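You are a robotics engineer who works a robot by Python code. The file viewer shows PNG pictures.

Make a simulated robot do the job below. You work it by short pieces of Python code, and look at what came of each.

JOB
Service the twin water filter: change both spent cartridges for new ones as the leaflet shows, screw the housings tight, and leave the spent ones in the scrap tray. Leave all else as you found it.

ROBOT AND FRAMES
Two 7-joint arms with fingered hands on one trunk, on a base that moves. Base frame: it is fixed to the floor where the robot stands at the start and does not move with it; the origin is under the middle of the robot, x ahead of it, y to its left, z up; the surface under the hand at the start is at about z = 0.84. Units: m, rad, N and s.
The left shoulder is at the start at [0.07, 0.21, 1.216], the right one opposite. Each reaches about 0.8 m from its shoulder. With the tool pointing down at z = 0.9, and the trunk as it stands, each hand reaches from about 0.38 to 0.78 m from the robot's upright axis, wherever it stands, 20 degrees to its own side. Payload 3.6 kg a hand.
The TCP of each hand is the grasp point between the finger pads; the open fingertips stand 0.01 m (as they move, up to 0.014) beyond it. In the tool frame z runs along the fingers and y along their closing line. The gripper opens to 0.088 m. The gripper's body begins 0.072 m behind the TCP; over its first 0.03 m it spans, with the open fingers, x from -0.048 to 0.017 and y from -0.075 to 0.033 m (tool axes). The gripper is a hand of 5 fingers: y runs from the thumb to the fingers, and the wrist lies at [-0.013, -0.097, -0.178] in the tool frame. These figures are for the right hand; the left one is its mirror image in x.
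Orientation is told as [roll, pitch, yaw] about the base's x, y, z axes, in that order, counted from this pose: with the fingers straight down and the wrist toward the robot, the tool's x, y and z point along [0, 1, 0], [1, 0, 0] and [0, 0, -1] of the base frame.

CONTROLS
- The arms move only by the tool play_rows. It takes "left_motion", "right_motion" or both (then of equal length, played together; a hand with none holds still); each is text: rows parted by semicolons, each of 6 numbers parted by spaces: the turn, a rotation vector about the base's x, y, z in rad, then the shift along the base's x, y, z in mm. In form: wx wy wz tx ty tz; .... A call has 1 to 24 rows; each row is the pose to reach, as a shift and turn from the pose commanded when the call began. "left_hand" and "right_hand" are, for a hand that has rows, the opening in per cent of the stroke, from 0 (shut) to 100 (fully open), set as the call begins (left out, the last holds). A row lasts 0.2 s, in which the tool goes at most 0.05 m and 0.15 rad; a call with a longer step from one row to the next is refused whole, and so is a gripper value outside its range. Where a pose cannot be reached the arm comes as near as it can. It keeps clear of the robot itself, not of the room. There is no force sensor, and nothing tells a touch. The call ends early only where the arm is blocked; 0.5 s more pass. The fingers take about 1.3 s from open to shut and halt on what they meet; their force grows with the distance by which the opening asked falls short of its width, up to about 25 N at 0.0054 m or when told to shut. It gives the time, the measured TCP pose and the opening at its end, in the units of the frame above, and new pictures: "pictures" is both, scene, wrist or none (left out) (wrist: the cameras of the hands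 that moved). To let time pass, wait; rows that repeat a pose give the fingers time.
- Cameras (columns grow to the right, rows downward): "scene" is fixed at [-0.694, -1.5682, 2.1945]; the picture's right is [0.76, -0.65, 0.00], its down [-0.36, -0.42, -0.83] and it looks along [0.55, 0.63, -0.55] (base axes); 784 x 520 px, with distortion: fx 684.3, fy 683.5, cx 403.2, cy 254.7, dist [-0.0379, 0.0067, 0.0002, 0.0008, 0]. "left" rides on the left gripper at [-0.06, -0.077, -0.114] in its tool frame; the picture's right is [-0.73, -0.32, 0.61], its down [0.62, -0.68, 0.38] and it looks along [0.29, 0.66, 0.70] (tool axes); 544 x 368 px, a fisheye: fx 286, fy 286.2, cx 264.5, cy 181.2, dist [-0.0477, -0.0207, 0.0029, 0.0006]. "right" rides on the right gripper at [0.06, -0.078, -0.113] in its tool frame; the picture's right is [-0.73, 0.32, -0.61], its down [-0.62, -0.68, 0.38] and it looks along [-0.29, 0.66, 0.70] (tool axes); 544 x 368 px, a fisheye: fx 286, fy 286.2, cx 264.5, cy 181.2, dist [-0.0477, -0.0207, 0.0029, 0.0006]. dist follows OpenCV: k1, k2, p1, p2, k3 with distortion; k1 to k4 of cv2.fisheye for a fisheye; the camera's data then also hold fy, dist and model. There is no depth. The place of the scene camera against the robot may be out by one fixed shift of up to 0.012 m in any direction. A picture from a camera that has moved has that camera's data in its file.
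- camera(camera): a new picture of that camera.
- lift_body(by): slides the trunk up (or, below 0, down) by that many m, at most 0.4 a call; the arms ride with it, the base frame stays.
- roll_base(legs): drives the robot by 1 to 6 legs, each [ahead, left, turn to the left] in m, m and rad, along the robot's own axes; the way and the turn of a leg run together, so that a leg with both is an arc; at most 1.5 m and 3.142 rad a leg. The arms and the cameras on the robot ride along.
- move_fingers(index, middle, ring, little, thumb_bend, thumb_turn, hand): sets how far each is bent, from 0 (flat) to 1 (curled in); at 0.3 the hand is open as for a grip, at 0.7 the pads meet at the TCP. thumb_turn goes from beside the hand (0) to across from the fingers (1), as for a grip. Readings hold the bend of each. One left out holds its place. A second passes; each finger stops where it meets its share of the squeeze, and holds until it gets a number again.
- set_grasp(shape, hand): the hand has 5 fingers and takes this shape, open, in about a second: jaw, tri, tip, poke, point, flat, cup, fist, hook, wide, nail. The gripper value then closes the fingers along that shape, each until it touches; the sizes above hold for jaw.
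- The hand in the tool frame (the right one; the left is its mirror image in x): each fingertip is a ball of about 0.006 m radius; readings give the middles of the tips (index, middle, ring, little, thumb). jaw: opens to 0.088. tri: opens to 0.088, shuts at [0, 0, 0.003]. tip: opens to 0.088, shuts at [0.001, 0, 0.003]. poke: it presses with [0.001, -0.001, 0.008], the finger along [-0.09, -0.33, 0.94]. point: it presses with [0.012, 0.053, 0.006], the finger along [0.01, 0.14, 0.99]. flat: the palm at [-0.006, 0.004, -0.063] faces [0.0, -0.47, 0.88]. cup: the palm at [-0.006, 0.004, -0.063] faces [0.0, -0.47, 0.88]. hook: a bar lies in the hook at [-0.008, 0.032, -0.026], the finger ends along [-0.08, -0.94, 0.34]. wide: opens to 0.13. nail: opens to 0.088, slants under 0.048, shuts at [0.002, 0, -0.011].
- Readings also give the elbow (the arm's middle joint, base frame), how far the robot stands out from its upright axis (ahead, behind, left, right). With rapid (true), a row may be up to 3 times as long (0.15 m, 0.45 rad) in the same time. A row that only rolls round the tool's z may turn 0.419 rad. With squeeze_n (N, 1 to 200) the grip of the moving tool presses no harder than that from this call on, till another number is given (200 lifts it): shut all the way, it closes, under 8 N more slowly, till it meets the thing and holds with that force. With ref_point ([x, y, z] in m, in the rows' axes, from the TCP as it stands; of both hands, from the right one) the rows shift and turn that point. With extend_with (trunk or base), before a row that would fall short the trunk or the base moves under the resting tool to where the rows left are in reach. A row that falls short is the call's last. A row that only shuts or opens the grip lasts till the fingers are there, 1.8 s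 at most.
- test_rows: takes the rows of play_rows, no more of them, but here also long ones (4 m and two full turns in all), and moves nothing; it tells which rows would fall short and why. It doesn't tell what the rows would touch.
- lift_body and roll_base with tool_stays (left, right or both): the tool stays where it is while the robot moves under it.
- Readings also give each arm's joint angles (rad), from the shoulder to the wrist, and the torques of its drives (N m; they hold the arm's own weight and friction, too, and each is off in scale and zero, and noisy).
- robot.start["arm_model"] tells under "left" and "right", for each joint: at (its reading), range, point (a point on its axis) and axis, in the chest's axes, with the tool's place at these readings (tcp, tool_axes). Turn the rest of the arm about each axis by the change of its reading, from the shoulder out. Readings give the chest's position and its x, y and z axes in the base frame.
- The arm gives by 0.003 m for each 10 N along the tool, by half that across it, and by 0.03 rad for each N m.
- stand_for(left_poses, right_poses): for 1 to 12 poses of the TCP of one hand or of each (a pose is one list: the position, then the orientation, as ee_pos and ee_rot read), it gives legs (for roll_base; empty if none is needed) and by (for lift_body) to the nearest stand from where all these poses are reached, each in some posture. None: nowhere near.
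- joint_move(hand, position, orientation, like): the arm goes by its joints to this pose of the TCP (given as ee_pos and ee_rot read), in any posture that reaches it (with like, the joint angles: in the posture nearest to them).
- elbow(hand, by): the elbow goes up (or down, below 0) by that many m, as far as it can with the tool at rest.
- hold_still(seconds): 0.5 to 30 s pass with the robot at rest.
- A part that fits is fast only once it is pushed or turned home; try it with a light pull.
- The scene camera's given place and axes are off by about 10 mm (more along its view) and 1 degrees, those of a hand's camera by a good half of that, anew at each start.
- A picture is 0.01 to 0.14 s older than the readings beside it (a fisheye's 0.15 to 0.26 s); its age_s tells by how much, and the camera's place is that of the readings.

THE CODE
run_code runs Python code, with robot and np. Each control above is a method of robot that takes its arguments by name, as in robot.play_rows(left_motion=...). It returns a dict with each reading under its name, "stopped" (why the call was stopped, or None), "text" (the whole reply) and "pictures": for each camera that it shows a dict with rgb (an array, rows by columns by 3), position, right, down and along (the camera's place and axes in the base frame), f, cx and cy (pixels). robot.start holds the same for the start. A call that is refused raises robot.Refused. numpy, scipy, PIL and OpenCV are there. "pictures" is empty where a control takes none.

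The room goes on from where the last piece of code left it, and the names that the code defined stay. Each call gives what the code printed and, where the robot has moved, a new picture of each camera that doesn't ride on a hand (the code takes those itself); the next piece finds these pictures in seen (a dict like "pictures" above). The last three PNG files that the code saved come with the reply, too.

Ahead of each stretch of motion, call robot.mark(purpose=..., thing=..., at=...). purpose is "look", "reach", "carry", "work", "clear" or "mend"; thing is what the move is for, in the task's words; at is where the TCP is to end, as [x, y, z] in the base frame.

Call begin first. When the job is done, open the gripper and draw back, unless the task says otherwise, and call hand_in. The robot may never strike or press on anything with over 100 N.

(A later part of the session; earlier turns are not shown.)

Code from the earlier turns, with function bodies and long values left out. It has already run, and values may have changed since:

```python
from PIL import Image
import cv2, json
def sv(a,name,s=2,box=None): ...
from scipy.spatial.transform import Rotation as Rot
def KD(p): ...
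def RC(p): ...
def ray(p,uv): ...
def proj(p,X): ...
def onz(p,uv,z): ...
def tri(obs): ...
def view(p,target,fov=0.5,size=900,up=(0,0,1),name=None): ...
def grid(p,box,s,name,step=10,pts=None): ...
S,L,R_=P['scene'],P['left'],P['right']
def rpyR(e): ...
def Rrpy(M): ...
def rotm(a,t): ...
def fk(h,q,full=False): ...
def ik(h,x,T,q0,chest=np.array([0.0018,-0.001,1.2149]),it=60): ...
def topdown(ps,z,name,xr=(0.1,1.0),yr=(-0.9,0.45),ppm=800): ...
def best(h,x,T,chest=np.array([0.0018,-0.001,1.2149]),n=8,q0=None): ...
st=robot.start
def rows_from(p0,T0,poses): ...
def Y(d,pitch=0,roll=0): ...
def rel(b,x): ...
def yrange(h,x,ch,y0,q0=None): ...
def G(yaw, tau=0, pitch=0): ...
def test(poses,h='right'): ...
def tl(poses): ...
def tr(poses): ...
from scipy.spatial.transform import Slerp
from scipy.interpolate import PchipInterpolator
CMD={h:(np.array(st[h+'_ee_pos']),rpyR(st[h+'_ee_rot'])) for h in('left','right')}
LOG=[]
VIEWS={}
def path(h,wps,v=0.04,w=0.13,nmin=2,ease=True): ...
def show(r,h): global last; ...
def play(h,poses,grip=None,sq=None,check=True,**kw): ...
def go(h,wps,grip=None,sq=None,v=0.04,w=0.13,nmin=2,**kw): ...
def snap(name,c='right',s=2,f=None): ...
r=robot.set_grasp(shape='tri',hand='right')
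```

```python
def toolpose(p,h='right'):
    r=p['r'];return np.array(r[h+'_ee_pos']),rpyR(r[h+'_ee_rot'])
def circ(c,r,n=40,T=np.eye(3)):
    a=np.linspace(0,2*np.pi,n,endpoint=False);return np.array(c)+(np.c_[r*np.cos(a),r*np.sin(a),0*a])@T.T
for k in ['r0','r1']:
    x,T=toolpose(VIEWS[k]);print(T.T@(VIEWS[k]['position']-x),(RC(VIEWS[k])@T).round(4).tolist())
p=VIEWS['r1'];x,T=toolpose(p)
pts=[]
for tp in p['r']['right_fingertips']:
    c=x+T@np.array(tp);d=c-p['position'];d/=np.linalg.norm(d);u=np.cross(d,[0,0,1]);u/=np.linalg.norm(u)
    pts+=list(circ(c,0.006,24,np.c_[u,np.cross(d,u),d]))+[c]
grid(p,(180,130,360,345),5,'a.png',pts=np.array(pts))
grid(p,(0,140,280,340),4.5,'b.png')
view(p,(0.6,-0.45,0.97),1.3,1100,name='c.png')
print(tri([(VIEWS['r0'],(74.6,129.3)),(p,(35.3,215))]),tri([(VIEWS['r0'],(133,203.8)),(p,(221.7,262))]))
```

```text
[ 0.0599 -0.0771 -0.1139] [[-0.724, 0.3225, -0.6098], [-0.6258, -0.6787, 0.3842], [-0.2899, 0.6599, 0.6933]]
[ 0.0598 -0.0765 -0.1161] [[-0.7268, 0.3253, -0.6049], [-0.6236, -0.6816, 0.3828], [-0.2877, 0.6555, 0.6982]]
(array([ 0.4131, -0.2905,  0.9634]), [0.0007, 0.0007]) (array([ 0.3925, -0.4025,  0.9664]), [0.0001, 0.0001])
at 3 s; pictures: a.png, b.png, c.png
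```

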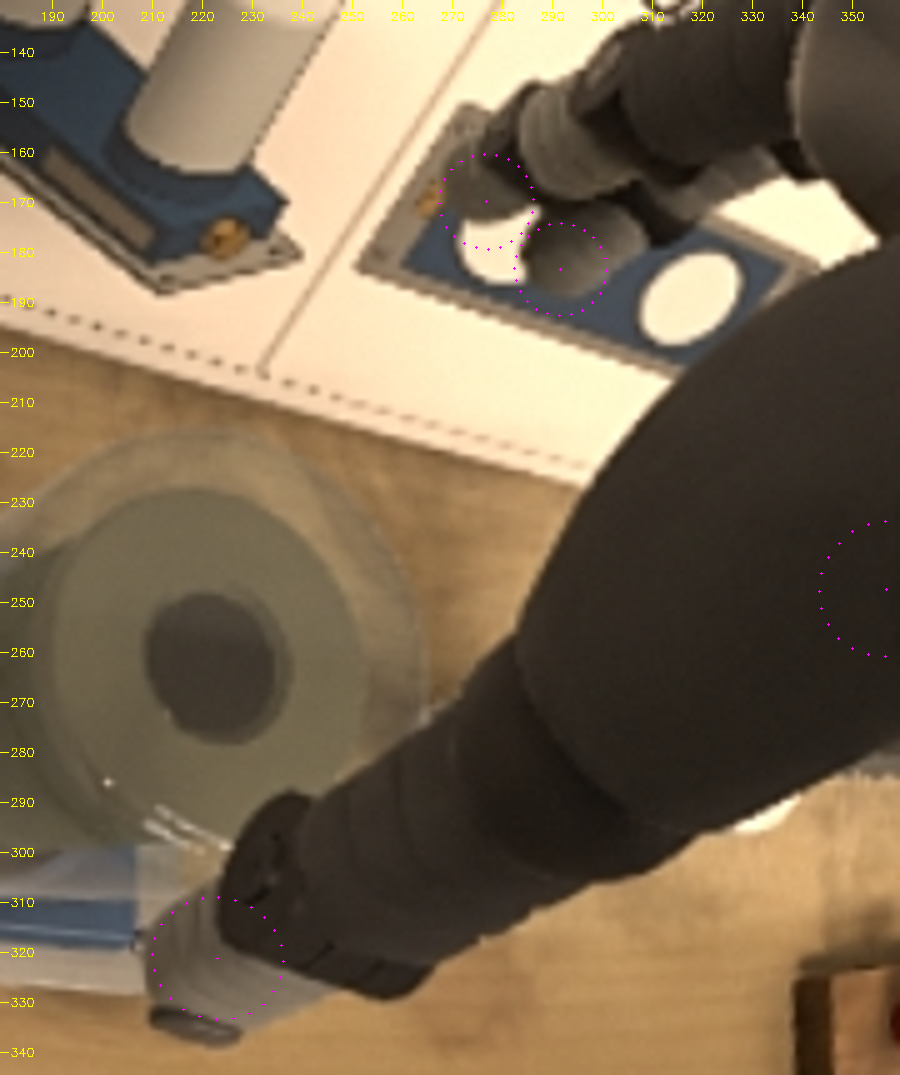

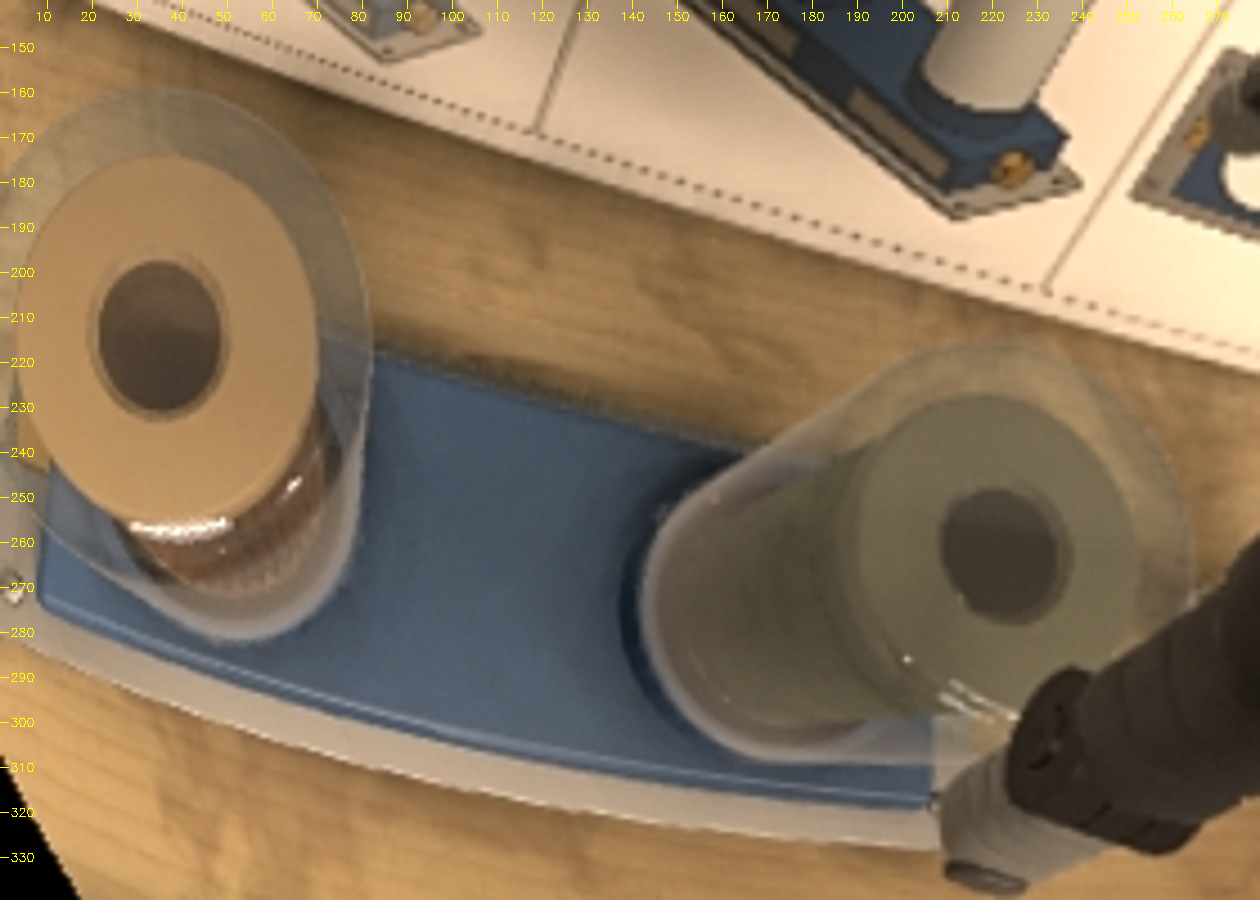

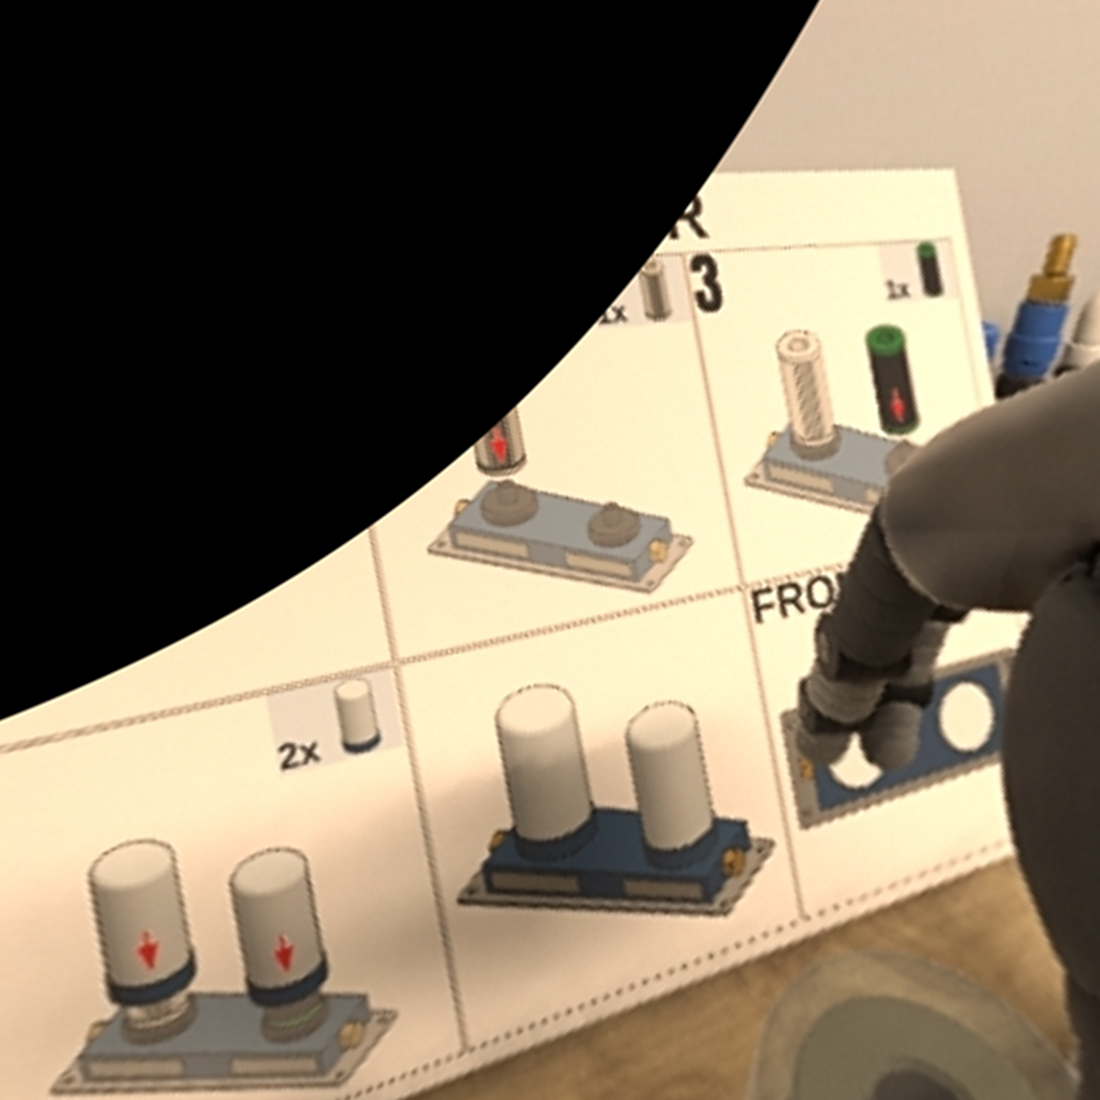

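```python
def rect(p,o,u,v,nu,nv,ppm):
    U,V=np.meshgrid(np.arange(nu)/ppm,np.arange(nv)/ppm);X=o+U.reshape(-1,1)*u+V.reshape(-1,1)*v
    uv=proj(p,X).astype(np.float32).reshape(nv,nu,2)
    g=cv2.cvtColor(p['rgb'],cv2.COLOR_RGB2GRAY)
    m=p.get('mask',None)
    if m is None: m=np.full(g.shape,255,np.uint8)
    fr=(((X-p['position'])@np.array(p['along']))>0.02).reshape(nv,nu)
    return cv2.remap(g,uv[...,0],uv[...,1],cv2.INTER_CUBIC),(cv2.remap(m,uv[...,0],uv[...,1],cv2.INTER_NEAREST)>0)&fr
HM=np.zeros((368,544),np.uint8);cv2.circle(HM,(264,181),280,255,-1)
cv2.fillPoly(HM,[np.array([(200,345),(200,300),(270,255),(290,205),(260,180),(262,150),(350,108),(440,125),(544,145),(544,368),(430,368),(380,290),(270,338)])],0)
HM[:3]=0;HM[-3:]=0;HM[:,:3]=0
def match(p1,p2,o,u,v,nu,nv,ppm,hw=14,sr=22,thr=0.85,N=150):
    a,ma=rect(p1,o,u,v,nu,nv,ppm);b,mb=rect(p2,o,u,v,nu,nv,ppm)
    k=np.ones((2*hw+5,2*hw+5),np.uint8);m=cv2.erode((ma&mb).astype(np.uint8),k);e=hw+sr+1;m[:e]=0;m[-e:]=0;m[:,:e]=0;m[:,-e:]=0
    cs=cv2.goodFeaturesToTrack(cv2.GaussianBlur(a,(0,0),1.5),N,0.003,12,mask=m,blockSize=9);out=[]
    if cs is None:return out
    a=cv2.GaussianBlur(a.astype(np.float32),(0,0),1.2);b=cv2.GaussianBlur(b.astype(np.float32),(0,0),1.2)
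    for x,y in cs[:,0].astype(int):
        c=cv2.matchTemplate(b[y-hw-sr:y+hw+sr+1,x-hw-sr:x+hw+sr+1],a[y-hw:y+hw+1,x-hw:x+hw+1],cv2.TM_CCOEFF_NORMED)
        j,i=np.unravel_index(c.argmax(),c.shape)
        if c[j,i]<thr or min(i,j)==0 or max(i,j)==2*sr:continue
        di=0.5*(c[j,i-1]-c[j,i+1])/(c[j,i-1]-2*c[j,i]+c[j,i+1]);dj=0.5*(c[j-1,i]-c[j+1,i])/(c[j-1,i]-2*c[j,i]+c[j+1,i])
        X1=o+(x*u+y*v)/ppm;X2=o+((x+i+di-sr)*u+(y+j+dj-sr)*v)/ppm
        out.append((proj(p1,X1)[0],proj(p2,X2)[0]))
    return out
lu=np.array([0.454-0.5296,-0.6436+0.2217,0]);lu/=np.linalg.norm(lu);lv=np.array([0.5296,-0.2217,0.8277])-np.array([0.6833,-0.2571,1.0812]);lv-=lu*(lu@lv);lv/=np.linalg.norm(lv)
lo_=np.array([0.6833,-0.2571,1.0812])-0.03*lu+np.array([-0.008,0,0.008])
for k in['r0','r1']:VIEWS[k]['mask']=HM
ml=match(VIEWS['r0'],VIEWS['r1'],lo_,lu,lv,500,330,1000)
mt=match(VIEWS['r0'],VIEWS['r1'],np.array([0.6,-0.15,0.845]),np.array([0,-1.,0]),np.array([-1.,0,0]),600,420,1000,thr=0.8)
for m in (ml,mt):
    Xs=[tri([(VIEWS['r0'],a),(VIEWS['r1'],b)]) for a,b in m];print(len(m))
    for X,e in Xs[:25]:print(X,e[0])
Image.fromarray(np.hstack([rect(VIEWS[k],lo_,lu,lv,500,330,1000)[0] for k in['r0','r1']])).save('a.png')
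topdown([VIEWS['r0'],VIEWS['r1']],0.845,'b.png',(0.2,0.6),(-0.7,-0.15),1500)
```

```text
73
[ 0.5282 -0.3251  0.8746] 0.0001
[ 0.5204 -0.4369  0.9072] 0.0
[ 0.5257 -0.3721  0.8902] 0.0003
[ 0.4934 -0.486   0.879 ] 0.0001
[ 0.5443 -0.289   0.8836] 0.0
[ 0.5009 -0.4773  0.8881] 0.0
[ 0.5647 -0.3306  0.9409] 0.0005
[ 0.5377 -0.3024  0.8781] 0.0001
[ 0.5061 -0.4663  0.893 ] 0.0
[ 0.5328 -0.3927  0.9089] 0.0
[ 0.5531 -0.267   0.8832] 0.0
[ 0.5236 -0.4214  0.9066] 0.0
[ 0.5614 -0.3494  0.9421] 0.0004
[ 0.5506 -0.2449  0.8619] 0.0002
[ 0.5185 -0.3382  0.8607] 0.0001
[ 0.4905 -0.4615  0.8633] 0.0003
[ 0.5537 -0.3066  0.9067] 0.0002
[ 0.57   -0.2701  0.9163] 0.0006
[ 0.529  -0.4443  0.922 ] 0.0002
[ 0.5472 -0.4004  0.9363] 0.0003
[ 0.5386 -0.3136  0.8869] 0.0001
[ 0.5561 -0.2767  0.8944] 0.0
[ 0.4953 -0.4703  0.8771] 0.0001
[ 0.5671 -0.3515  0.9526] 0.0005
[ 0.5692 -0.4575  1.0003] 0.0003
83
[ 0.5237 -0.371   0.8925] 0.0008
[ 0.5333 -0.3216  0.8812] 0.0002
[ 0.4923 -0.4854  0.8825] 0.0005
[ 0.536  -0.3037  0.8823] 0.0003
[ 0.5482 -0.2455  0.8649] 0.0004
[ 0.5175 -0.3391  0.8623] 0.0003
[ 0.4895 -0.4612  0.8647] 0.0004
[ 0.5282 -0.3825  0.8924] 0.0009
[ 0.4916 -0.4697  0.8851] 0.0011
[ 0.5236 -0.3313  0.8708] 0.0003
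[ 0.5155 -0.3191  0.8501] 0.0004
[ 0.5212 -0.3209  0.8747] 0.0002
[ 0.5041 -0.428   0.8811] 0.0011
[ 0.4724 -0.4913  0.8576] 0.0002
[ 0.5283 -0.3066  0.8766] 0.0001
[ 0.4986 -0.3576  0.8573] 0.0003
[ 0.4336 -0.3214  0.9012] 0.0031
[ 0.5091 -0.4089  0.8873] 0.0011
[ 0.447  -0.3608  0.8661] 0.0005
[ 0.4326 -0.4551  0.8117] 0.0052
[ 0.3455 -0.2839  0.8384] 0.0013
[ 0.358  -0.3767  0.8696] 0.0006
[ 0.4481 -0.3967  0.8509] 0.0053
[ 0.524  -0.2915  0.8665] 0.0007
[ 0.4432 -0.4112  0.8737] 0.0046
at 3 s; pictures: a.png, b.png
```

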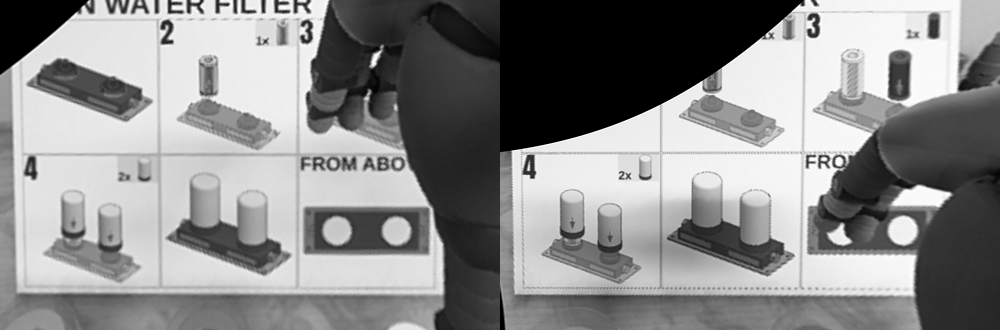

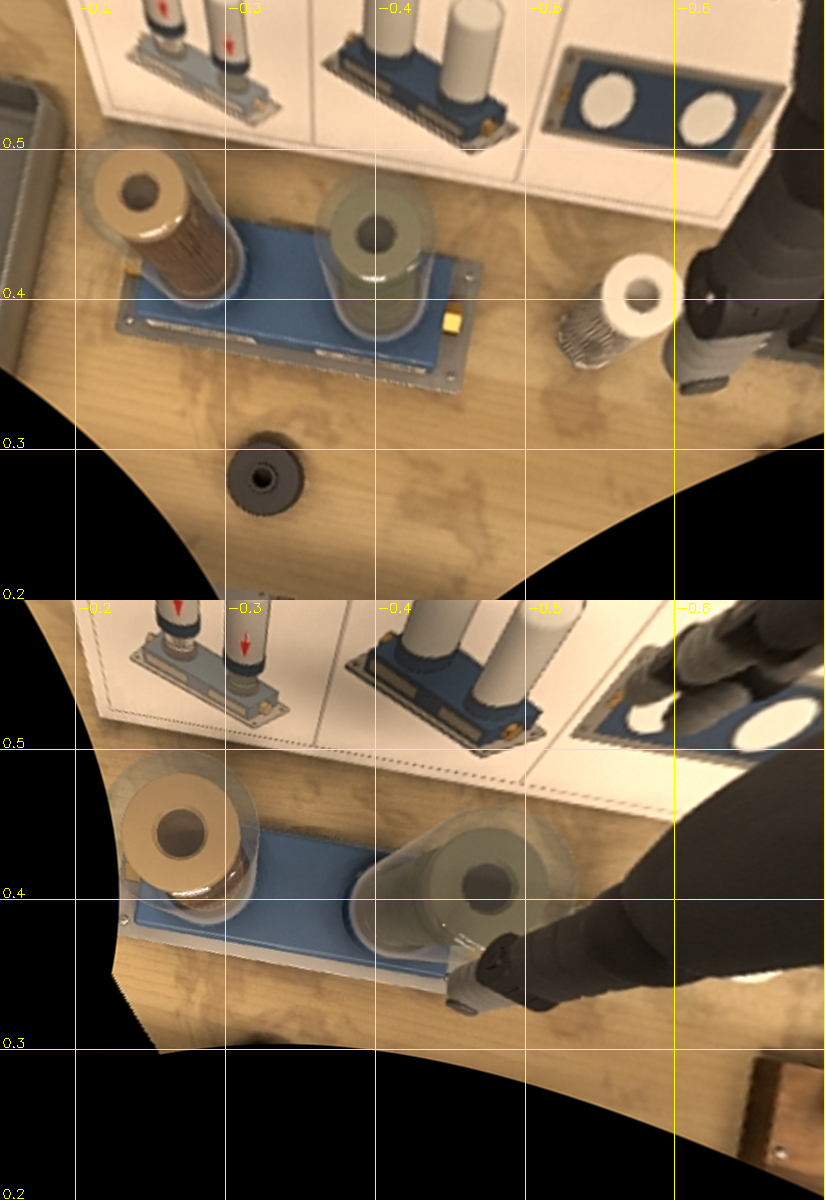

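```python
MC={'right':(np.array([0.06,-0.078,-0.113]),np.array([[-0.73,0.32,-0.61],[-0.62,-0.68,0.38],[-0.29,0.66,0.70]])),
    'left':(np.array([-0.06,-0.077,-0.114]),np.array([[-0.73,-0.32,0.61],[0.62,-0.68,0.38],[0.29,0.66,0.70]]))}
def orth(M): U,_,V=np.linalg.svd(M);return U@V
MC={h:(a,orth(b)) for h,(a,b) in MC.items()}
def camtool(p,h='right'):
    T=orth(RC(p)).T@MC[h][1];return p['position']-T@MC[h][0],T
def fkw(r,h):
    x,T=fk(h,r[h+'_joint angles']);C=np.array(r['chest axes']).T;return np.array(r['chest position'])+C@x,C@T
for k in['r0','r1']:
    p=VIEWS[k]
    for nm,(x,T) in [('read',toolpose(p)),('cam',camtool(p)),('fk',fkw(p['r'],'right'))]: print(k,nm,x,np.degrees(Rrpy(T)))
print(CMD['right'][0],np.degrees(Rrpy(CMD['right'][1])))
r=robot.camera(camera='right');print(r['text'][:900]);print(r['pictures']['right']['position'],VIEWS['r1']['position'])
```

```text
r0 read [ 0.3487 -0.4687  1.1383] [ 0.2292  0.1719 -0.0573]
r0 cam [ 0.3502 -0.4688  1.1396] [ 0.0878 -0.0041  0.1864]
r0 fk [ 0.346  -0.466   1.1395] [-0.0088 -0.096   0.0842]
r1 read [ 0.4    -0.4083  0.9998] [ -0.5157  -0.0573 -35.0077]
r1 cam [ 0.4013 -0.4089  1.0026] [ -0.422    0.1014 -34.8214]
r1 fk [ 0.3984 -0.4064  1.002 ] [ -0.4242  -0.0492 -34.9962]
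[ 0.402 -0.41   1.   ] [  0.   0. -35.]
taken
[ 0.3722 -0.3145  1.1153] [ 0.3722 -0.3145  1.1153]
at 3 s; pictures: none, as the robot has not moved
```

```python
A=np.array([0.4131,-0.2905]);B=np.array([0.3925,-0.4025])
def model(c,spec): return np.vstack([circ([c[0],c[1],z],r,48) for r,z in spec])
spec=[(0.018,0.965),(0.007,0.965),(0.024,0.972),(0.024,0.88),(0.027,0.868)]
pts=np.vstack([model(A,spec),model(B,spec)])
grid(VIEWS['r1'],(0,140,280,340),4.5,'a.png',pts=pts)
grid(VIEWS['r0'],(20,95,190,290),6,'b.png',pts=pts)
```

```text
at 3 s; pictures: a.png, b.png
```

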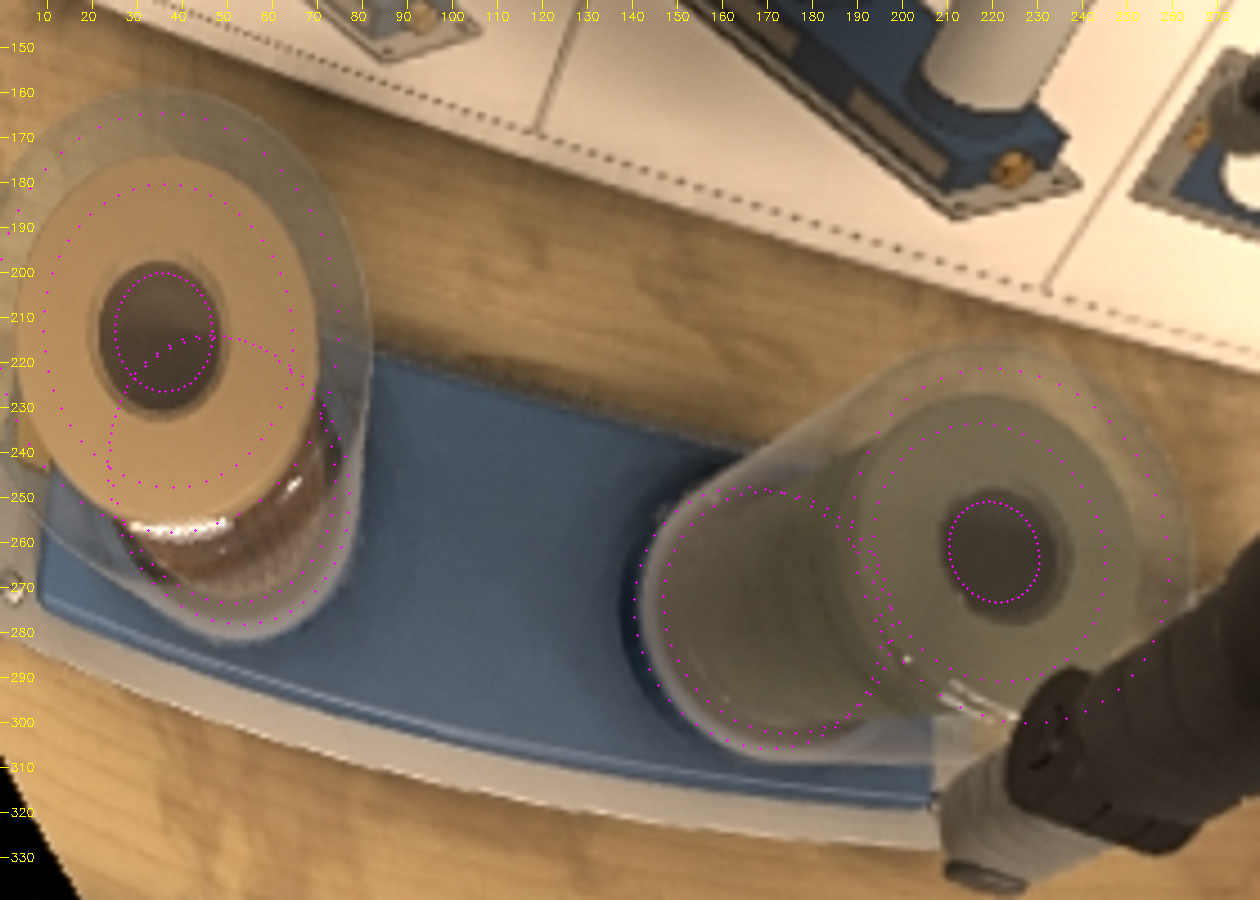

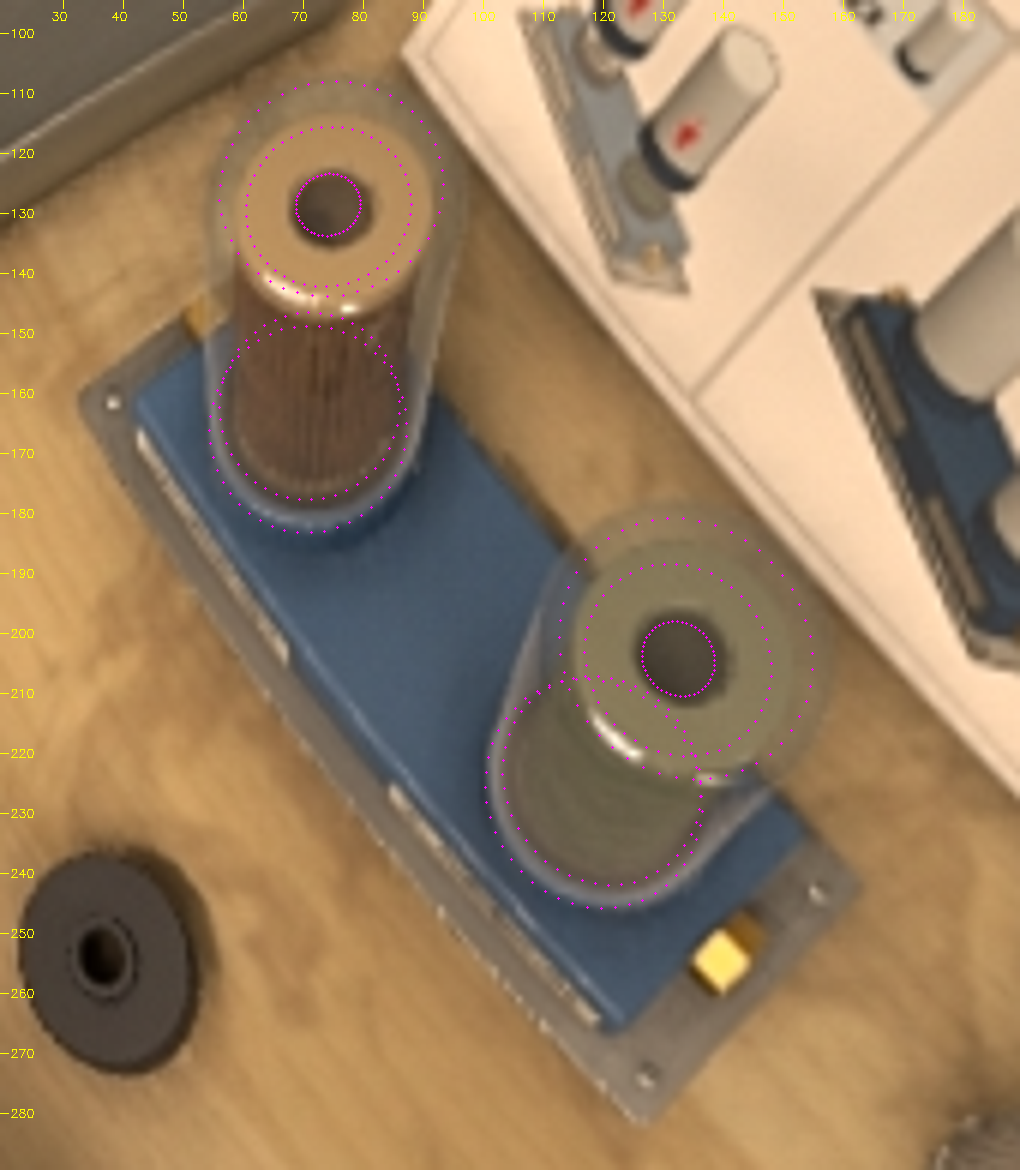

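```python
def tipcirc(p,x,T,h='right',idx=(0,1,4),r=0.006):
    pts=[]
    for i in idx:
        c=x+T@np.array(p['r'][h+'_fingertips'][i]);d=c-p['position'];d/=np.linalg.norm(d);u=np.cross(d,[0,0,1]);u/=np.linalg.norm(u)
        pts+=list(circ(c,r,24,np.c_[u,np.cross(d,u),d]))+[c]
    return np.array(pts)
p=VIEWS['r1'];x,T=camtool(p)
pb=dict(p);pb['rgb']=(255*(p['rgb']/255.)**0.6).astype(np.uint8)
a=grid(pb,(255,135,325,205),9,None,pts=tipcirc(p,x,T));b=grid(pb,(195,280,265,350),9,None,pts=tipcirc(p,x,T))
Image.fromarray(np.hstack([a,b])).save('a.png')
p=VIEWS['r0'];x,T=camtool(p)
pb=dict(p);pb['rgb']=(255*(p['rgb']/255.)**0.6).astype(np.uint8)
a=grid(pb,(255,135,325,205),9,None,pts=tipcirc(p,x,T,idx=(0,1,2,4)));b=grid(pb,(195,280,265,350),9,None,pts=tipcirc(p,x,T))
Image.fromarray(np.hstack([a,b])).save('b.png')
```

```text
at 3 s; pictures: a.png, b.png
```

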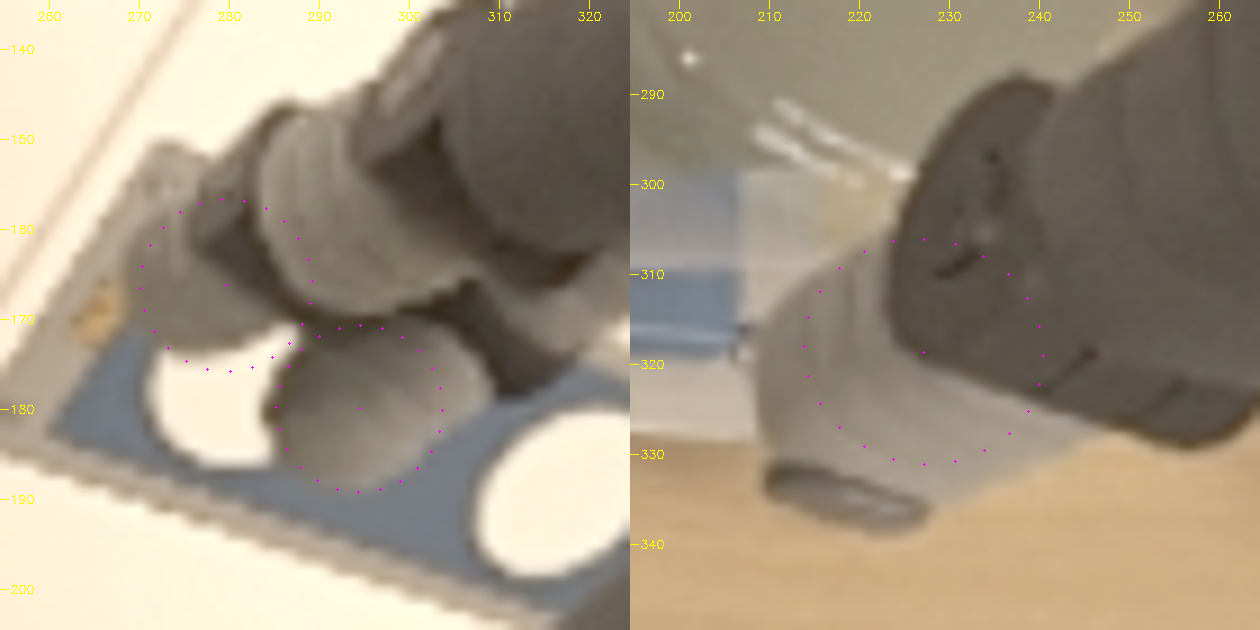

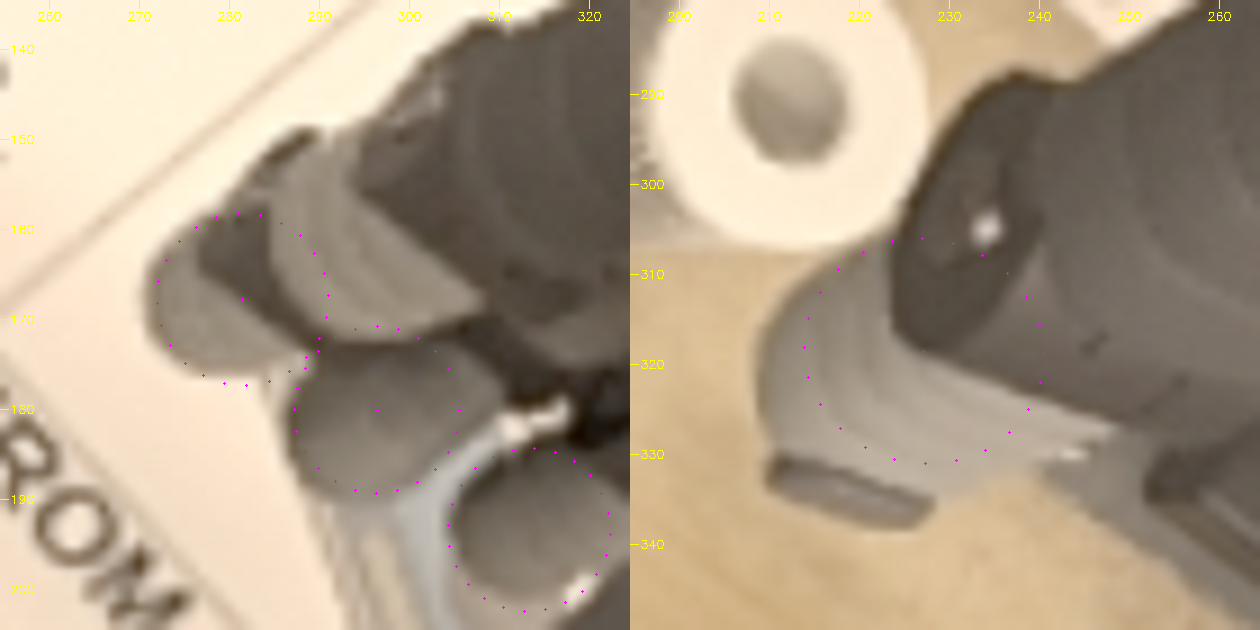

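```python
def ct(p,h='right'):
    x,T=camtool(p,h);print('  camtool',x,np.degrees(Rrpy(T)).round(1),'minus cmd mm',((x-CMD[h][0])*1000).round(1));return x,T
robot.mark(purpose='reach',thing='right housing',at=[0.393,-0.4035,0.955])
go('right',[((0.394,-0.404,0.985),Y(-45)),((0.393,-0.4035,0.955),Y(-60))],grip=85,v=0.025)
p=snap('r2');ct(p)
spec=[(0.0215,0.965),(0.009,0.965),(0.0275,0.968),(0.0275,0.88),(0.03,0.868)]
grid(p,(0,100,400,368),3,'a.png',step=20,pts=np.vstack([model(A,spec),model(B,spec)]))
```

```text
Traceback (most recent call last):
  File "code21", line 5, in <module>
    go('right',[((0.394,-0.404,0.985),Y(-45)),((0.393,-0.4035,0.955),Y(-60))],grip=85,v=0.025)
    ~~^^^^^^^^^^^^^^^^^^^^^^^^^^^^^^^^^^^^^^^^^^^^^^^^^^^^^^^^^^^^^^^^^^^^^^^^^^^^^^^^^^^^^^^^
  File "code14", line 38, in go
    def go(h,wps,grip=None,sq=None,v=0.04,w=0.13,nmin=2,**kw): return play(h,path(h,wps,v,w,nmin),grip,sq,**kw)
                                                                      ~~~~^^^^^^^^^^^^^^^^^^^^^^^^^^^^^^^^^^^^^
  File "code14", line 31, in play
    if 'every row' not in t: raise RuntimeError(t)
                             ^^^^^^^^^^^^^^^^^^^^^
RuntimeError: right hand would fall short: row 2, 3, 4, 5 (row 2: joint 1, 6 at its end (1 is at the shoulder); short by 0.005 m and 0.052 rad; another posture of the arm reaches the last pose; with extend_with the robot looks for a place from which the rows are in reach)
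right fingertips at the last pose, as now bent (base frame): [[0.422, -0.442, 0.954], [0.411, -0.449, 0.953], [0.371, -0.408, 1.003], [0.362, -0.411, 1.008], [0.367, -0.359, 0.955]]
at 3 s; pictures: scene
```

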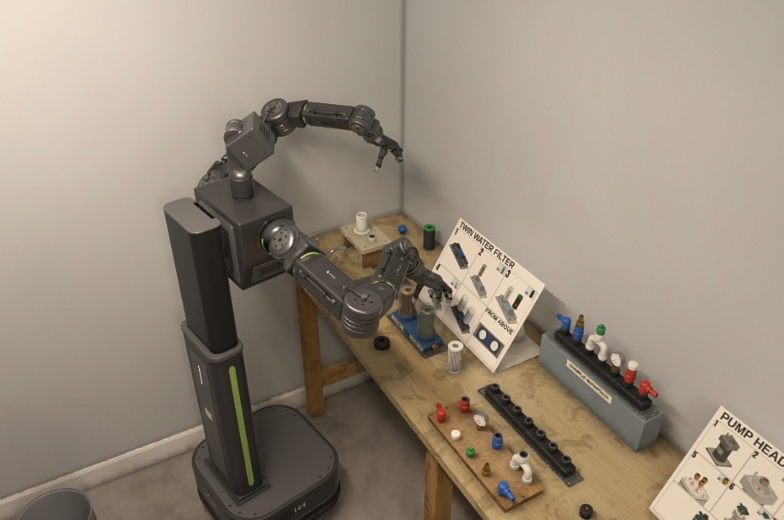

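```python
def tst(h,wps,dense=True):
    poses=path(h,wps,0.045,0.14,ease=False)
    k=int(np.ceil(len(poses)/24));poses=poses[::-1][::k][::-1]
    t=robot.test_rows(**{h+'_motion':rows_from(*CMD[h],poses)})['text'].split('\n')[0]
    if 'every row' in t:return 'ok'
    import re
    i=int(re.search(r'row (\d+)',t).group(1))-1
    return 'FAIL at %s yaw %d: %s'%(poses[i][0].round(3),np.degrees(Rrpy(poses[i][1])[2]),t[t.find('('):t.find('rad')+3].replace('(1 is at the shoulder)',''))
for dz in [0,0.05,0.09]:
    d=np.array([0,0,dz]);B_=np.r_[B,0.955]-d;A_=np.r_[A,0.955]-d;U=np.array([0,0,0.11]);print('dz',dz)
    print(' B-',tst('right',[(B_,Y(-35)),(B_,Y(-90))]))
    print(' B+',tst('right',[(B_,Y(-35)),(B_,Y(60)),(B_,Y(175))]))
    print(' A-',tst('right',[(A_,Y(0)),(A_,Y(-90))]))
    print(' A+',tst('right',[(A_,Y(0)),(A_,Y(60)),(A_,Y(175))]))
    for y in [60,110]:
        print(' liftB',y,tst('right',[(B_,Y(-35)),(B_,Y(y)),(B_+U,Y(y)),(np.array([0.29,-0.54,1.06])-d,Y(40)),(np.array([0.27,-0.56,0.93])-d,Y(40))]))
        print(' liftA',y,tst('right',[(A_,Y(0)),(A_,Y(y)),(A_+U,Y(y)),(np.array([0.31,-0.42,1.06])-d,Y(70)),(np.array([0.29,-0.44,0.93])-d,Y(60))]))
    print(' tray',tst('right',[(A_,Y(20)),(A_+U/2,Y(30)),(np.array([0.44,-0.13,1.0])-d,Y(45)),(np.array([0.42,-0.115,0.92])-d,Y(45)),(np.array([0.49,-0.125,0.92])-d,Y(45))]))
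```

```text
dz 0
 B- ok
 B+ FAIL at [ 0.392 -0.402  0.955] yaw 159: (row 13: joint 2, 5 at its end ; short by 0.002 m and 3.229 rad
 A- ok
 A+ FAIL at [ 0.413 -0.29   0.955] yaw 159: (row 13: joint 2, 6, 7 at its end ; short by 0.002 m and 1.623 rad
 liftB 60 FAIL at [ 0.29 -0.54  1.06] yaw 39: (row 13: joint 1, 6 at its end ; short by 0.063 m and 0.122 rad
 liftA 60 FAIL at [ 0.312 -0.418  1.06 ] yaw 69: (row 12: joint 1, 6 at its end ; short by 0.027 m and 0.017 rad
 liftB 110 ok
 liftA 110 FAIL at [ 0.344 -0.379  1.063] yaw 83: (row 16: joint 6 at its end ; short by 0.043 m and 0.14 rad
 tray ok
dz 0.05
 B- ok
 B+ FAIL at [ 0.392 -0.402  0.905] yaw 148: (row 15: joint 3, 6 at its end ; short by 0.001 m and 2.601 rad
 A- ok
 A+ FAIL at [ 0.413 -0.29   0.905] yaw 159: (row 13: joint 1, 2, 6, 7 at its end ; short by 0.001 m and 1.745 rad
 liftB 60 ok
 liftA 60 ok
 liftB 110 ok
 liftA 110 ok
 tray FAIL at [ 0.42  -0.115  0.87 ] yaw 45: (row 18: joint 1, 2 at its end ; short by 0.017 m and 0.0 rad
dz 0.09
 B- ok
 B+ FAIL at [ 0.392 -0.402  0.865] yaw 148: (row 16: joint 3, 6 at its end ; short by 0.002 m and 2.217 rad
 A- FAIL at [ 0.413 -0.29   0.865] yaw -62: (row 14: joint 1, 2 at its end ; short by 0.002 m and 0.122 rad
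 A+ FAIL at [ 0.413 -0.29   0.865] yaw 134: (row 13: joint 1, 2 at its end ; short by 0.003 m and 0.105 rad
 liftB 60 ok
 liftA 60 ok
 liftB 110 ok
 liftA 110 ok
 tray FAIL at [ 0.426 -0.118  0.855] yaw 45: (row 17: joint 1, 2 at its end ; short by 0.03 m and 0.0 rad
at 3 s; pictures: scene
```

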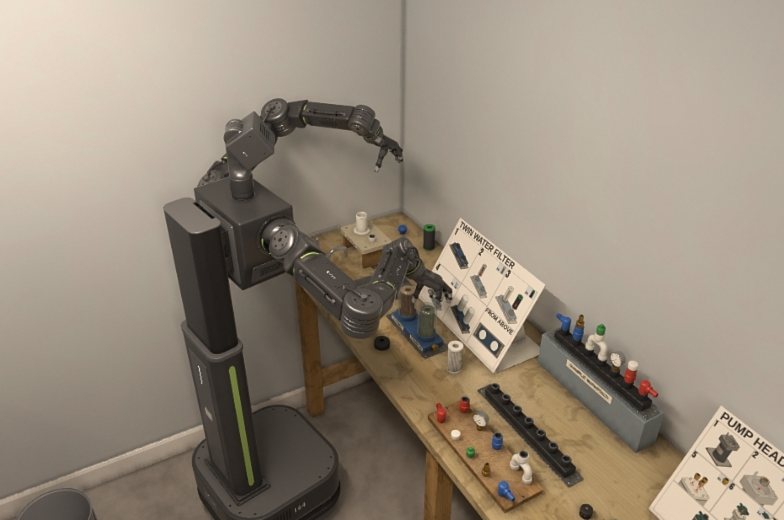

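```python
robot.mark(purpose='reach',thing='right housing',at=[0.393,-0.4035,0.955])
r=robot.lift_body(by=0.035,tool_stays='right');show(r,'right');print(r['left_ee_pos'])
CMD['left']=(CMD['left'][0]+[0,0,0.035],CMD['left'][1])
p=snap('r1b');ct(p)
for y in [-60,-70]: print(y,tst('right',[((0.394,-0.404,0.98),Y(-42)),((0.393,-0.4035,0.955),Y(y))]))
```

```text
t 4.7 stopped None pos [ 0.4004 -0.4085  0.9997] rpy [ -0.5  -0.1 -35. ] w 0.0863
  err mm [-1.6  1.5 -0.3] deg [-0.5  0.2 -0. ] chest z 1.2494 elbow [0.0667, -0.5188, 1.2199]
  q [-0.935, 1.45, 0.707, 2.316, 0.716, -1.304, 1.405] tq [4.63, 6.89, 6.39, 1.33, -0.5, 0.13, 0.12]
  tips [[0.0068, 0.0491, 0.0023], [-0.0073, 0.0499, 0.0033], [-0.0215, -0.0059, -0.0473], [-0.0305, -0.007, -0.052], [0.0002, -0.0495, 0.0013]]
[0.5682, -0.0138, 1.2652]
  camtool [ 0.4017 -0.4091  1.0025] [ -0.4   0.1 -34.8] minus cmd mm [-0.3  0.9  2.5]
-60 ok
-70 ok
at 5 s; pictures: scene
```

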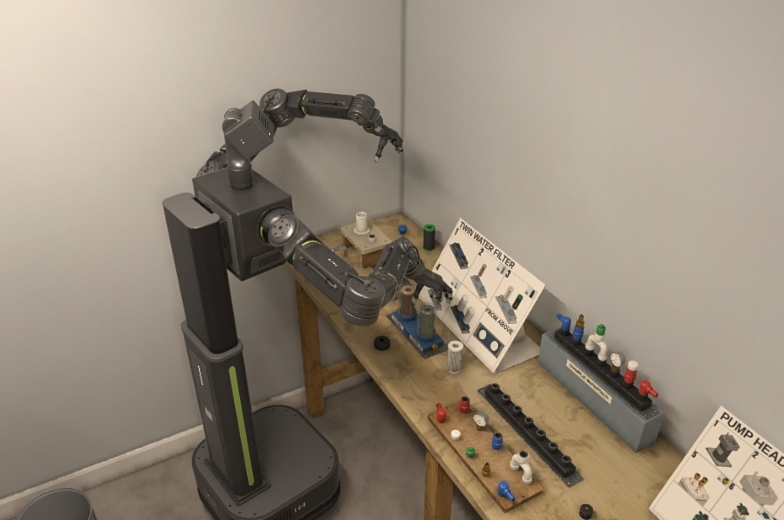

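```python
go('right',[((0.394,-0.404,0.98),Y(-42)),((0.393,-0.4035,0.955),Y(-65))],grip=85,v=0.025)
p=snap('r2');ct(p)
spec=[(0.0215,0.965),(0.009,0.965),(0.0275,0.968),(0.0275,0.88),(0.03,0.868)]
grid(p,(0,100,400,368),3,'a.png',step=20,pts=np.vstack([model(A,spec),model(B,spec)]))
```

```text
t 6.4 stopped None pos [ 0.3914 -0.4015  0.9552] rpy [ -0.5  -0.1 -64.9] w 0.0748
  err mm [-1.6  2.   0.2] deg [-0.2  0.4  0.1] chest z 1.252 elbow [0.1789, -0.4936, 1.3056]
  q [-0.878, 1.937, 0.309, 2.25, 0.799, -1.363, 2.325] tq [7.62, 6.49, 5.29, 0.21, -0.35, -0.35, 0.05]
  tips [[0.0065, 0.0442, 0.0028], [-0.0068, 0.0435, 0.0029], [-0.0215, -0.0059, -0.0473], [-0.0304, -0.0066, -0.0518], [-0.0001, -0.0442, 0.002]]
  camtool [ 0.3918 -0.4013  0.9576] [ -0.4  -0.2 -64.8] minus cmd mm [-1.2  2.2  2.6]
at 6 s; pictures: scene, a.png
```

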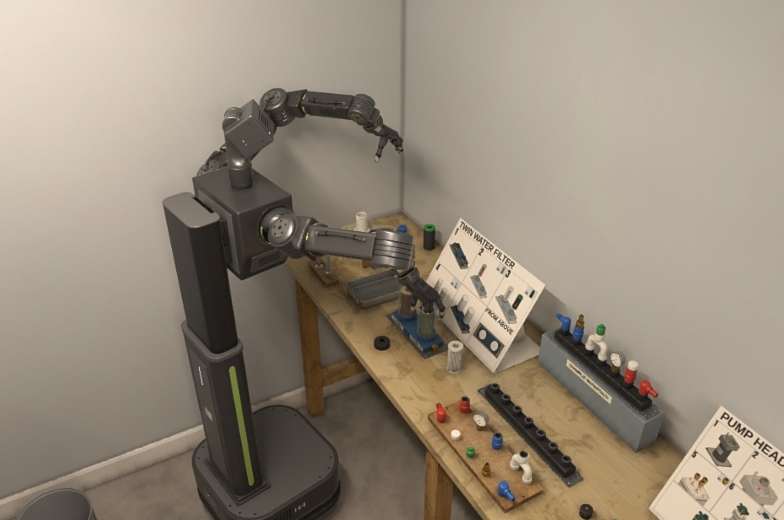

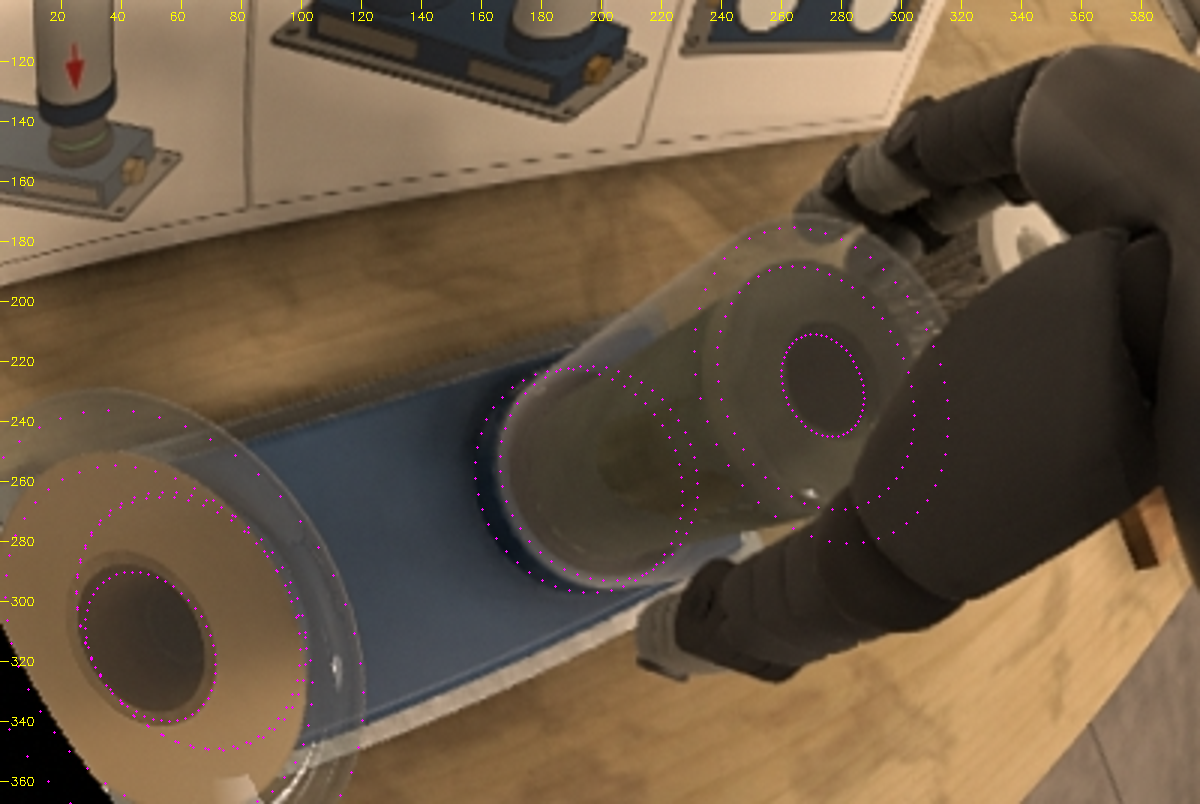

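```python
robot.mark(purpose='work',thing='unscrew right housing',at=[0.3937,-0.4045,0.955])
cB=np.array([0.3937,-0.4045,0.954])
r=play('right',[(cB,Y(-65))]*3,grip=0)
p=snap('r3',f='a.png');ct(p);print(r['right_bend'])
```

```text
t 7.5 stopped None pos [ 0.3941 -0.4031  0.9547] rpy [ -0.5  -0.2 -64.9] w 0.0533
  err mm [0.4 1.4 0.7] deg [-0.3  0.3  0.1] chest z 1.2507 elbow [0.1831, -0.491, 1.3115]
  q [-0.841, 1.963, 0.262, 2.246, 0.812, -1.337, 2.337] tq [8.39, 6.45, 4.98, 0.76, -0.2, -0.11, 0.02]
  tips [[0.0071, 0.0328, 0.0035], [-0.008, 0.0323, 0.0037], [-0.0215, -0.0059, -0.0473], [-0.0304, -0.0066, -0.0518], [-0.0008, -0.0343, 0.002]]
  camtool [ 0.393  -0.4039  0.9556] [ -0.5  -0.1 -64.6] minus cmd mm [-0.7  0.6  1.6]
[0.46, 0.46, 0.95, 0.96, 0.45, 0.99]
at 7 s; pictures: scene, a.png
```

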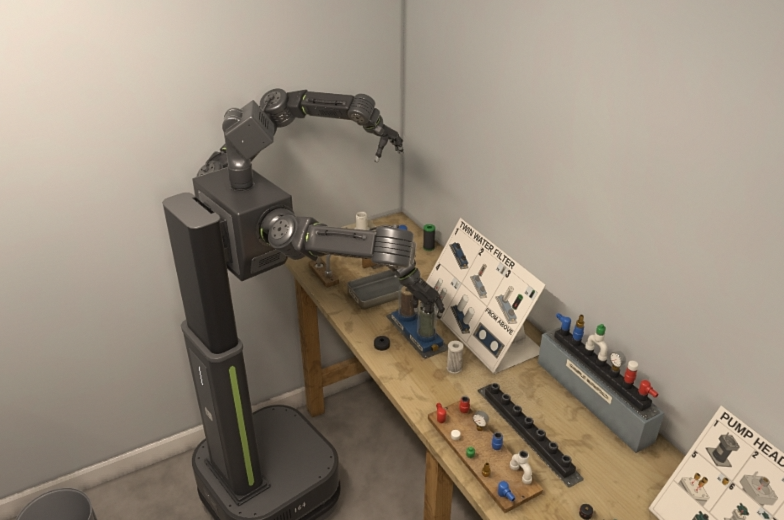

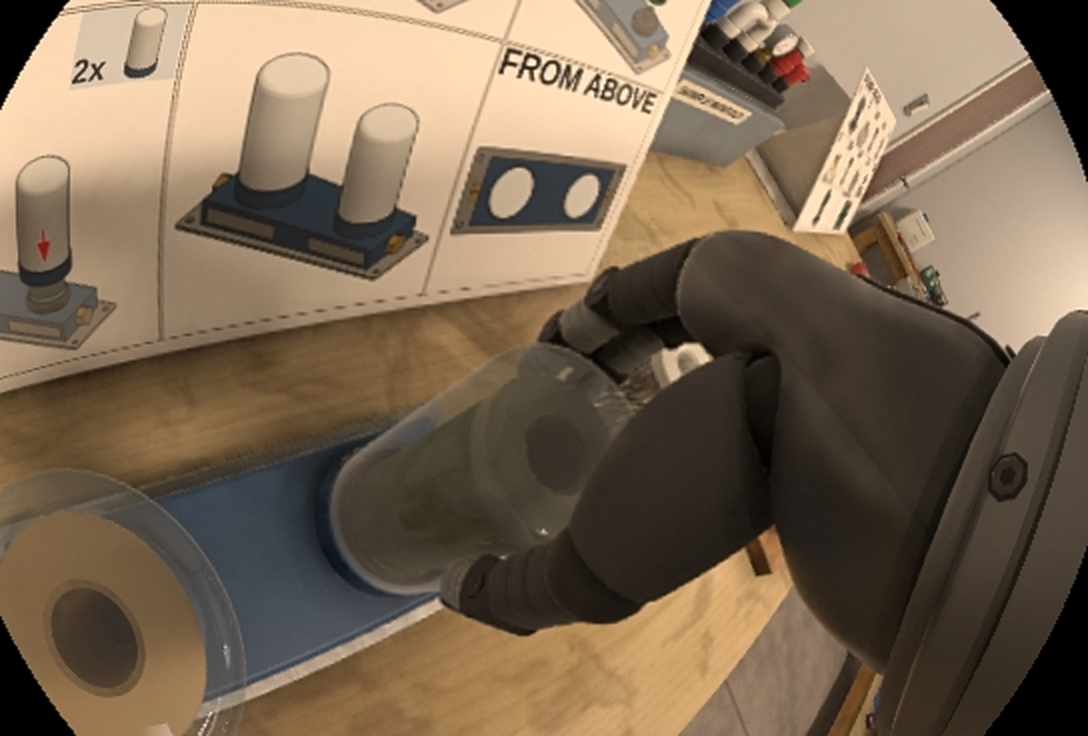

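```python
def turn(c,y0,y1,z0,z1,step=20,first=None):
    n=int(np.ceil(abs(y1-y0)/step))+1;wt=np.ones(n);wt[0]=0.5;wt[-1]=0.5
    if first: wt=np.r_[first,wt]
    u=np.cumsum(wt)/wt.sum()
    return [(np.array([c[0],c[1],z0+(z1-z0)*k]),Y(y0+(y1-y0)*k)) for k in u]
r=play('right',turn(cB,-65,25,0.954,0.955,14))
p=snap('r4',f='a.png');ct(p);print(r['right_bend'])
```

```text
t 9.6 stopped None pos [ 0.3923 -0.4032  0.9557] rpy [-0.1 -0.1 25.2] w 0.042
  err mm [-1.4  1.3  0.7] deg [-0.  -0.1  0.2] chest z 1.2505 elbow [0.1314, -0.4938, 1.3649]
  q [-0.281, 2.046, -0.529, 2.058, 0.147, 0.045, 1.484] tq [5.91, 10.63, 4.68, 0.34, 0.0, 0.67, 0.13]
  tips [[0.008, 0.0301, 0.0046], [-0.008, 0.0299, 0.0031], [-0.0221, -0.0041, -0.0551], [-0.0312, -0.004, -0.0588], [-0.0009, -0.0319, 0.0022]]
  camtool [ 0.3927 -0.4025  0.9569] [-0.2 -0.1 25.3] minus cmd mm [-1.   2.   1.9]
[0.48, 0.48, 1.0, 1.0, 0.57, 1.0]
at 10 s; pictures: scene, a.png
```

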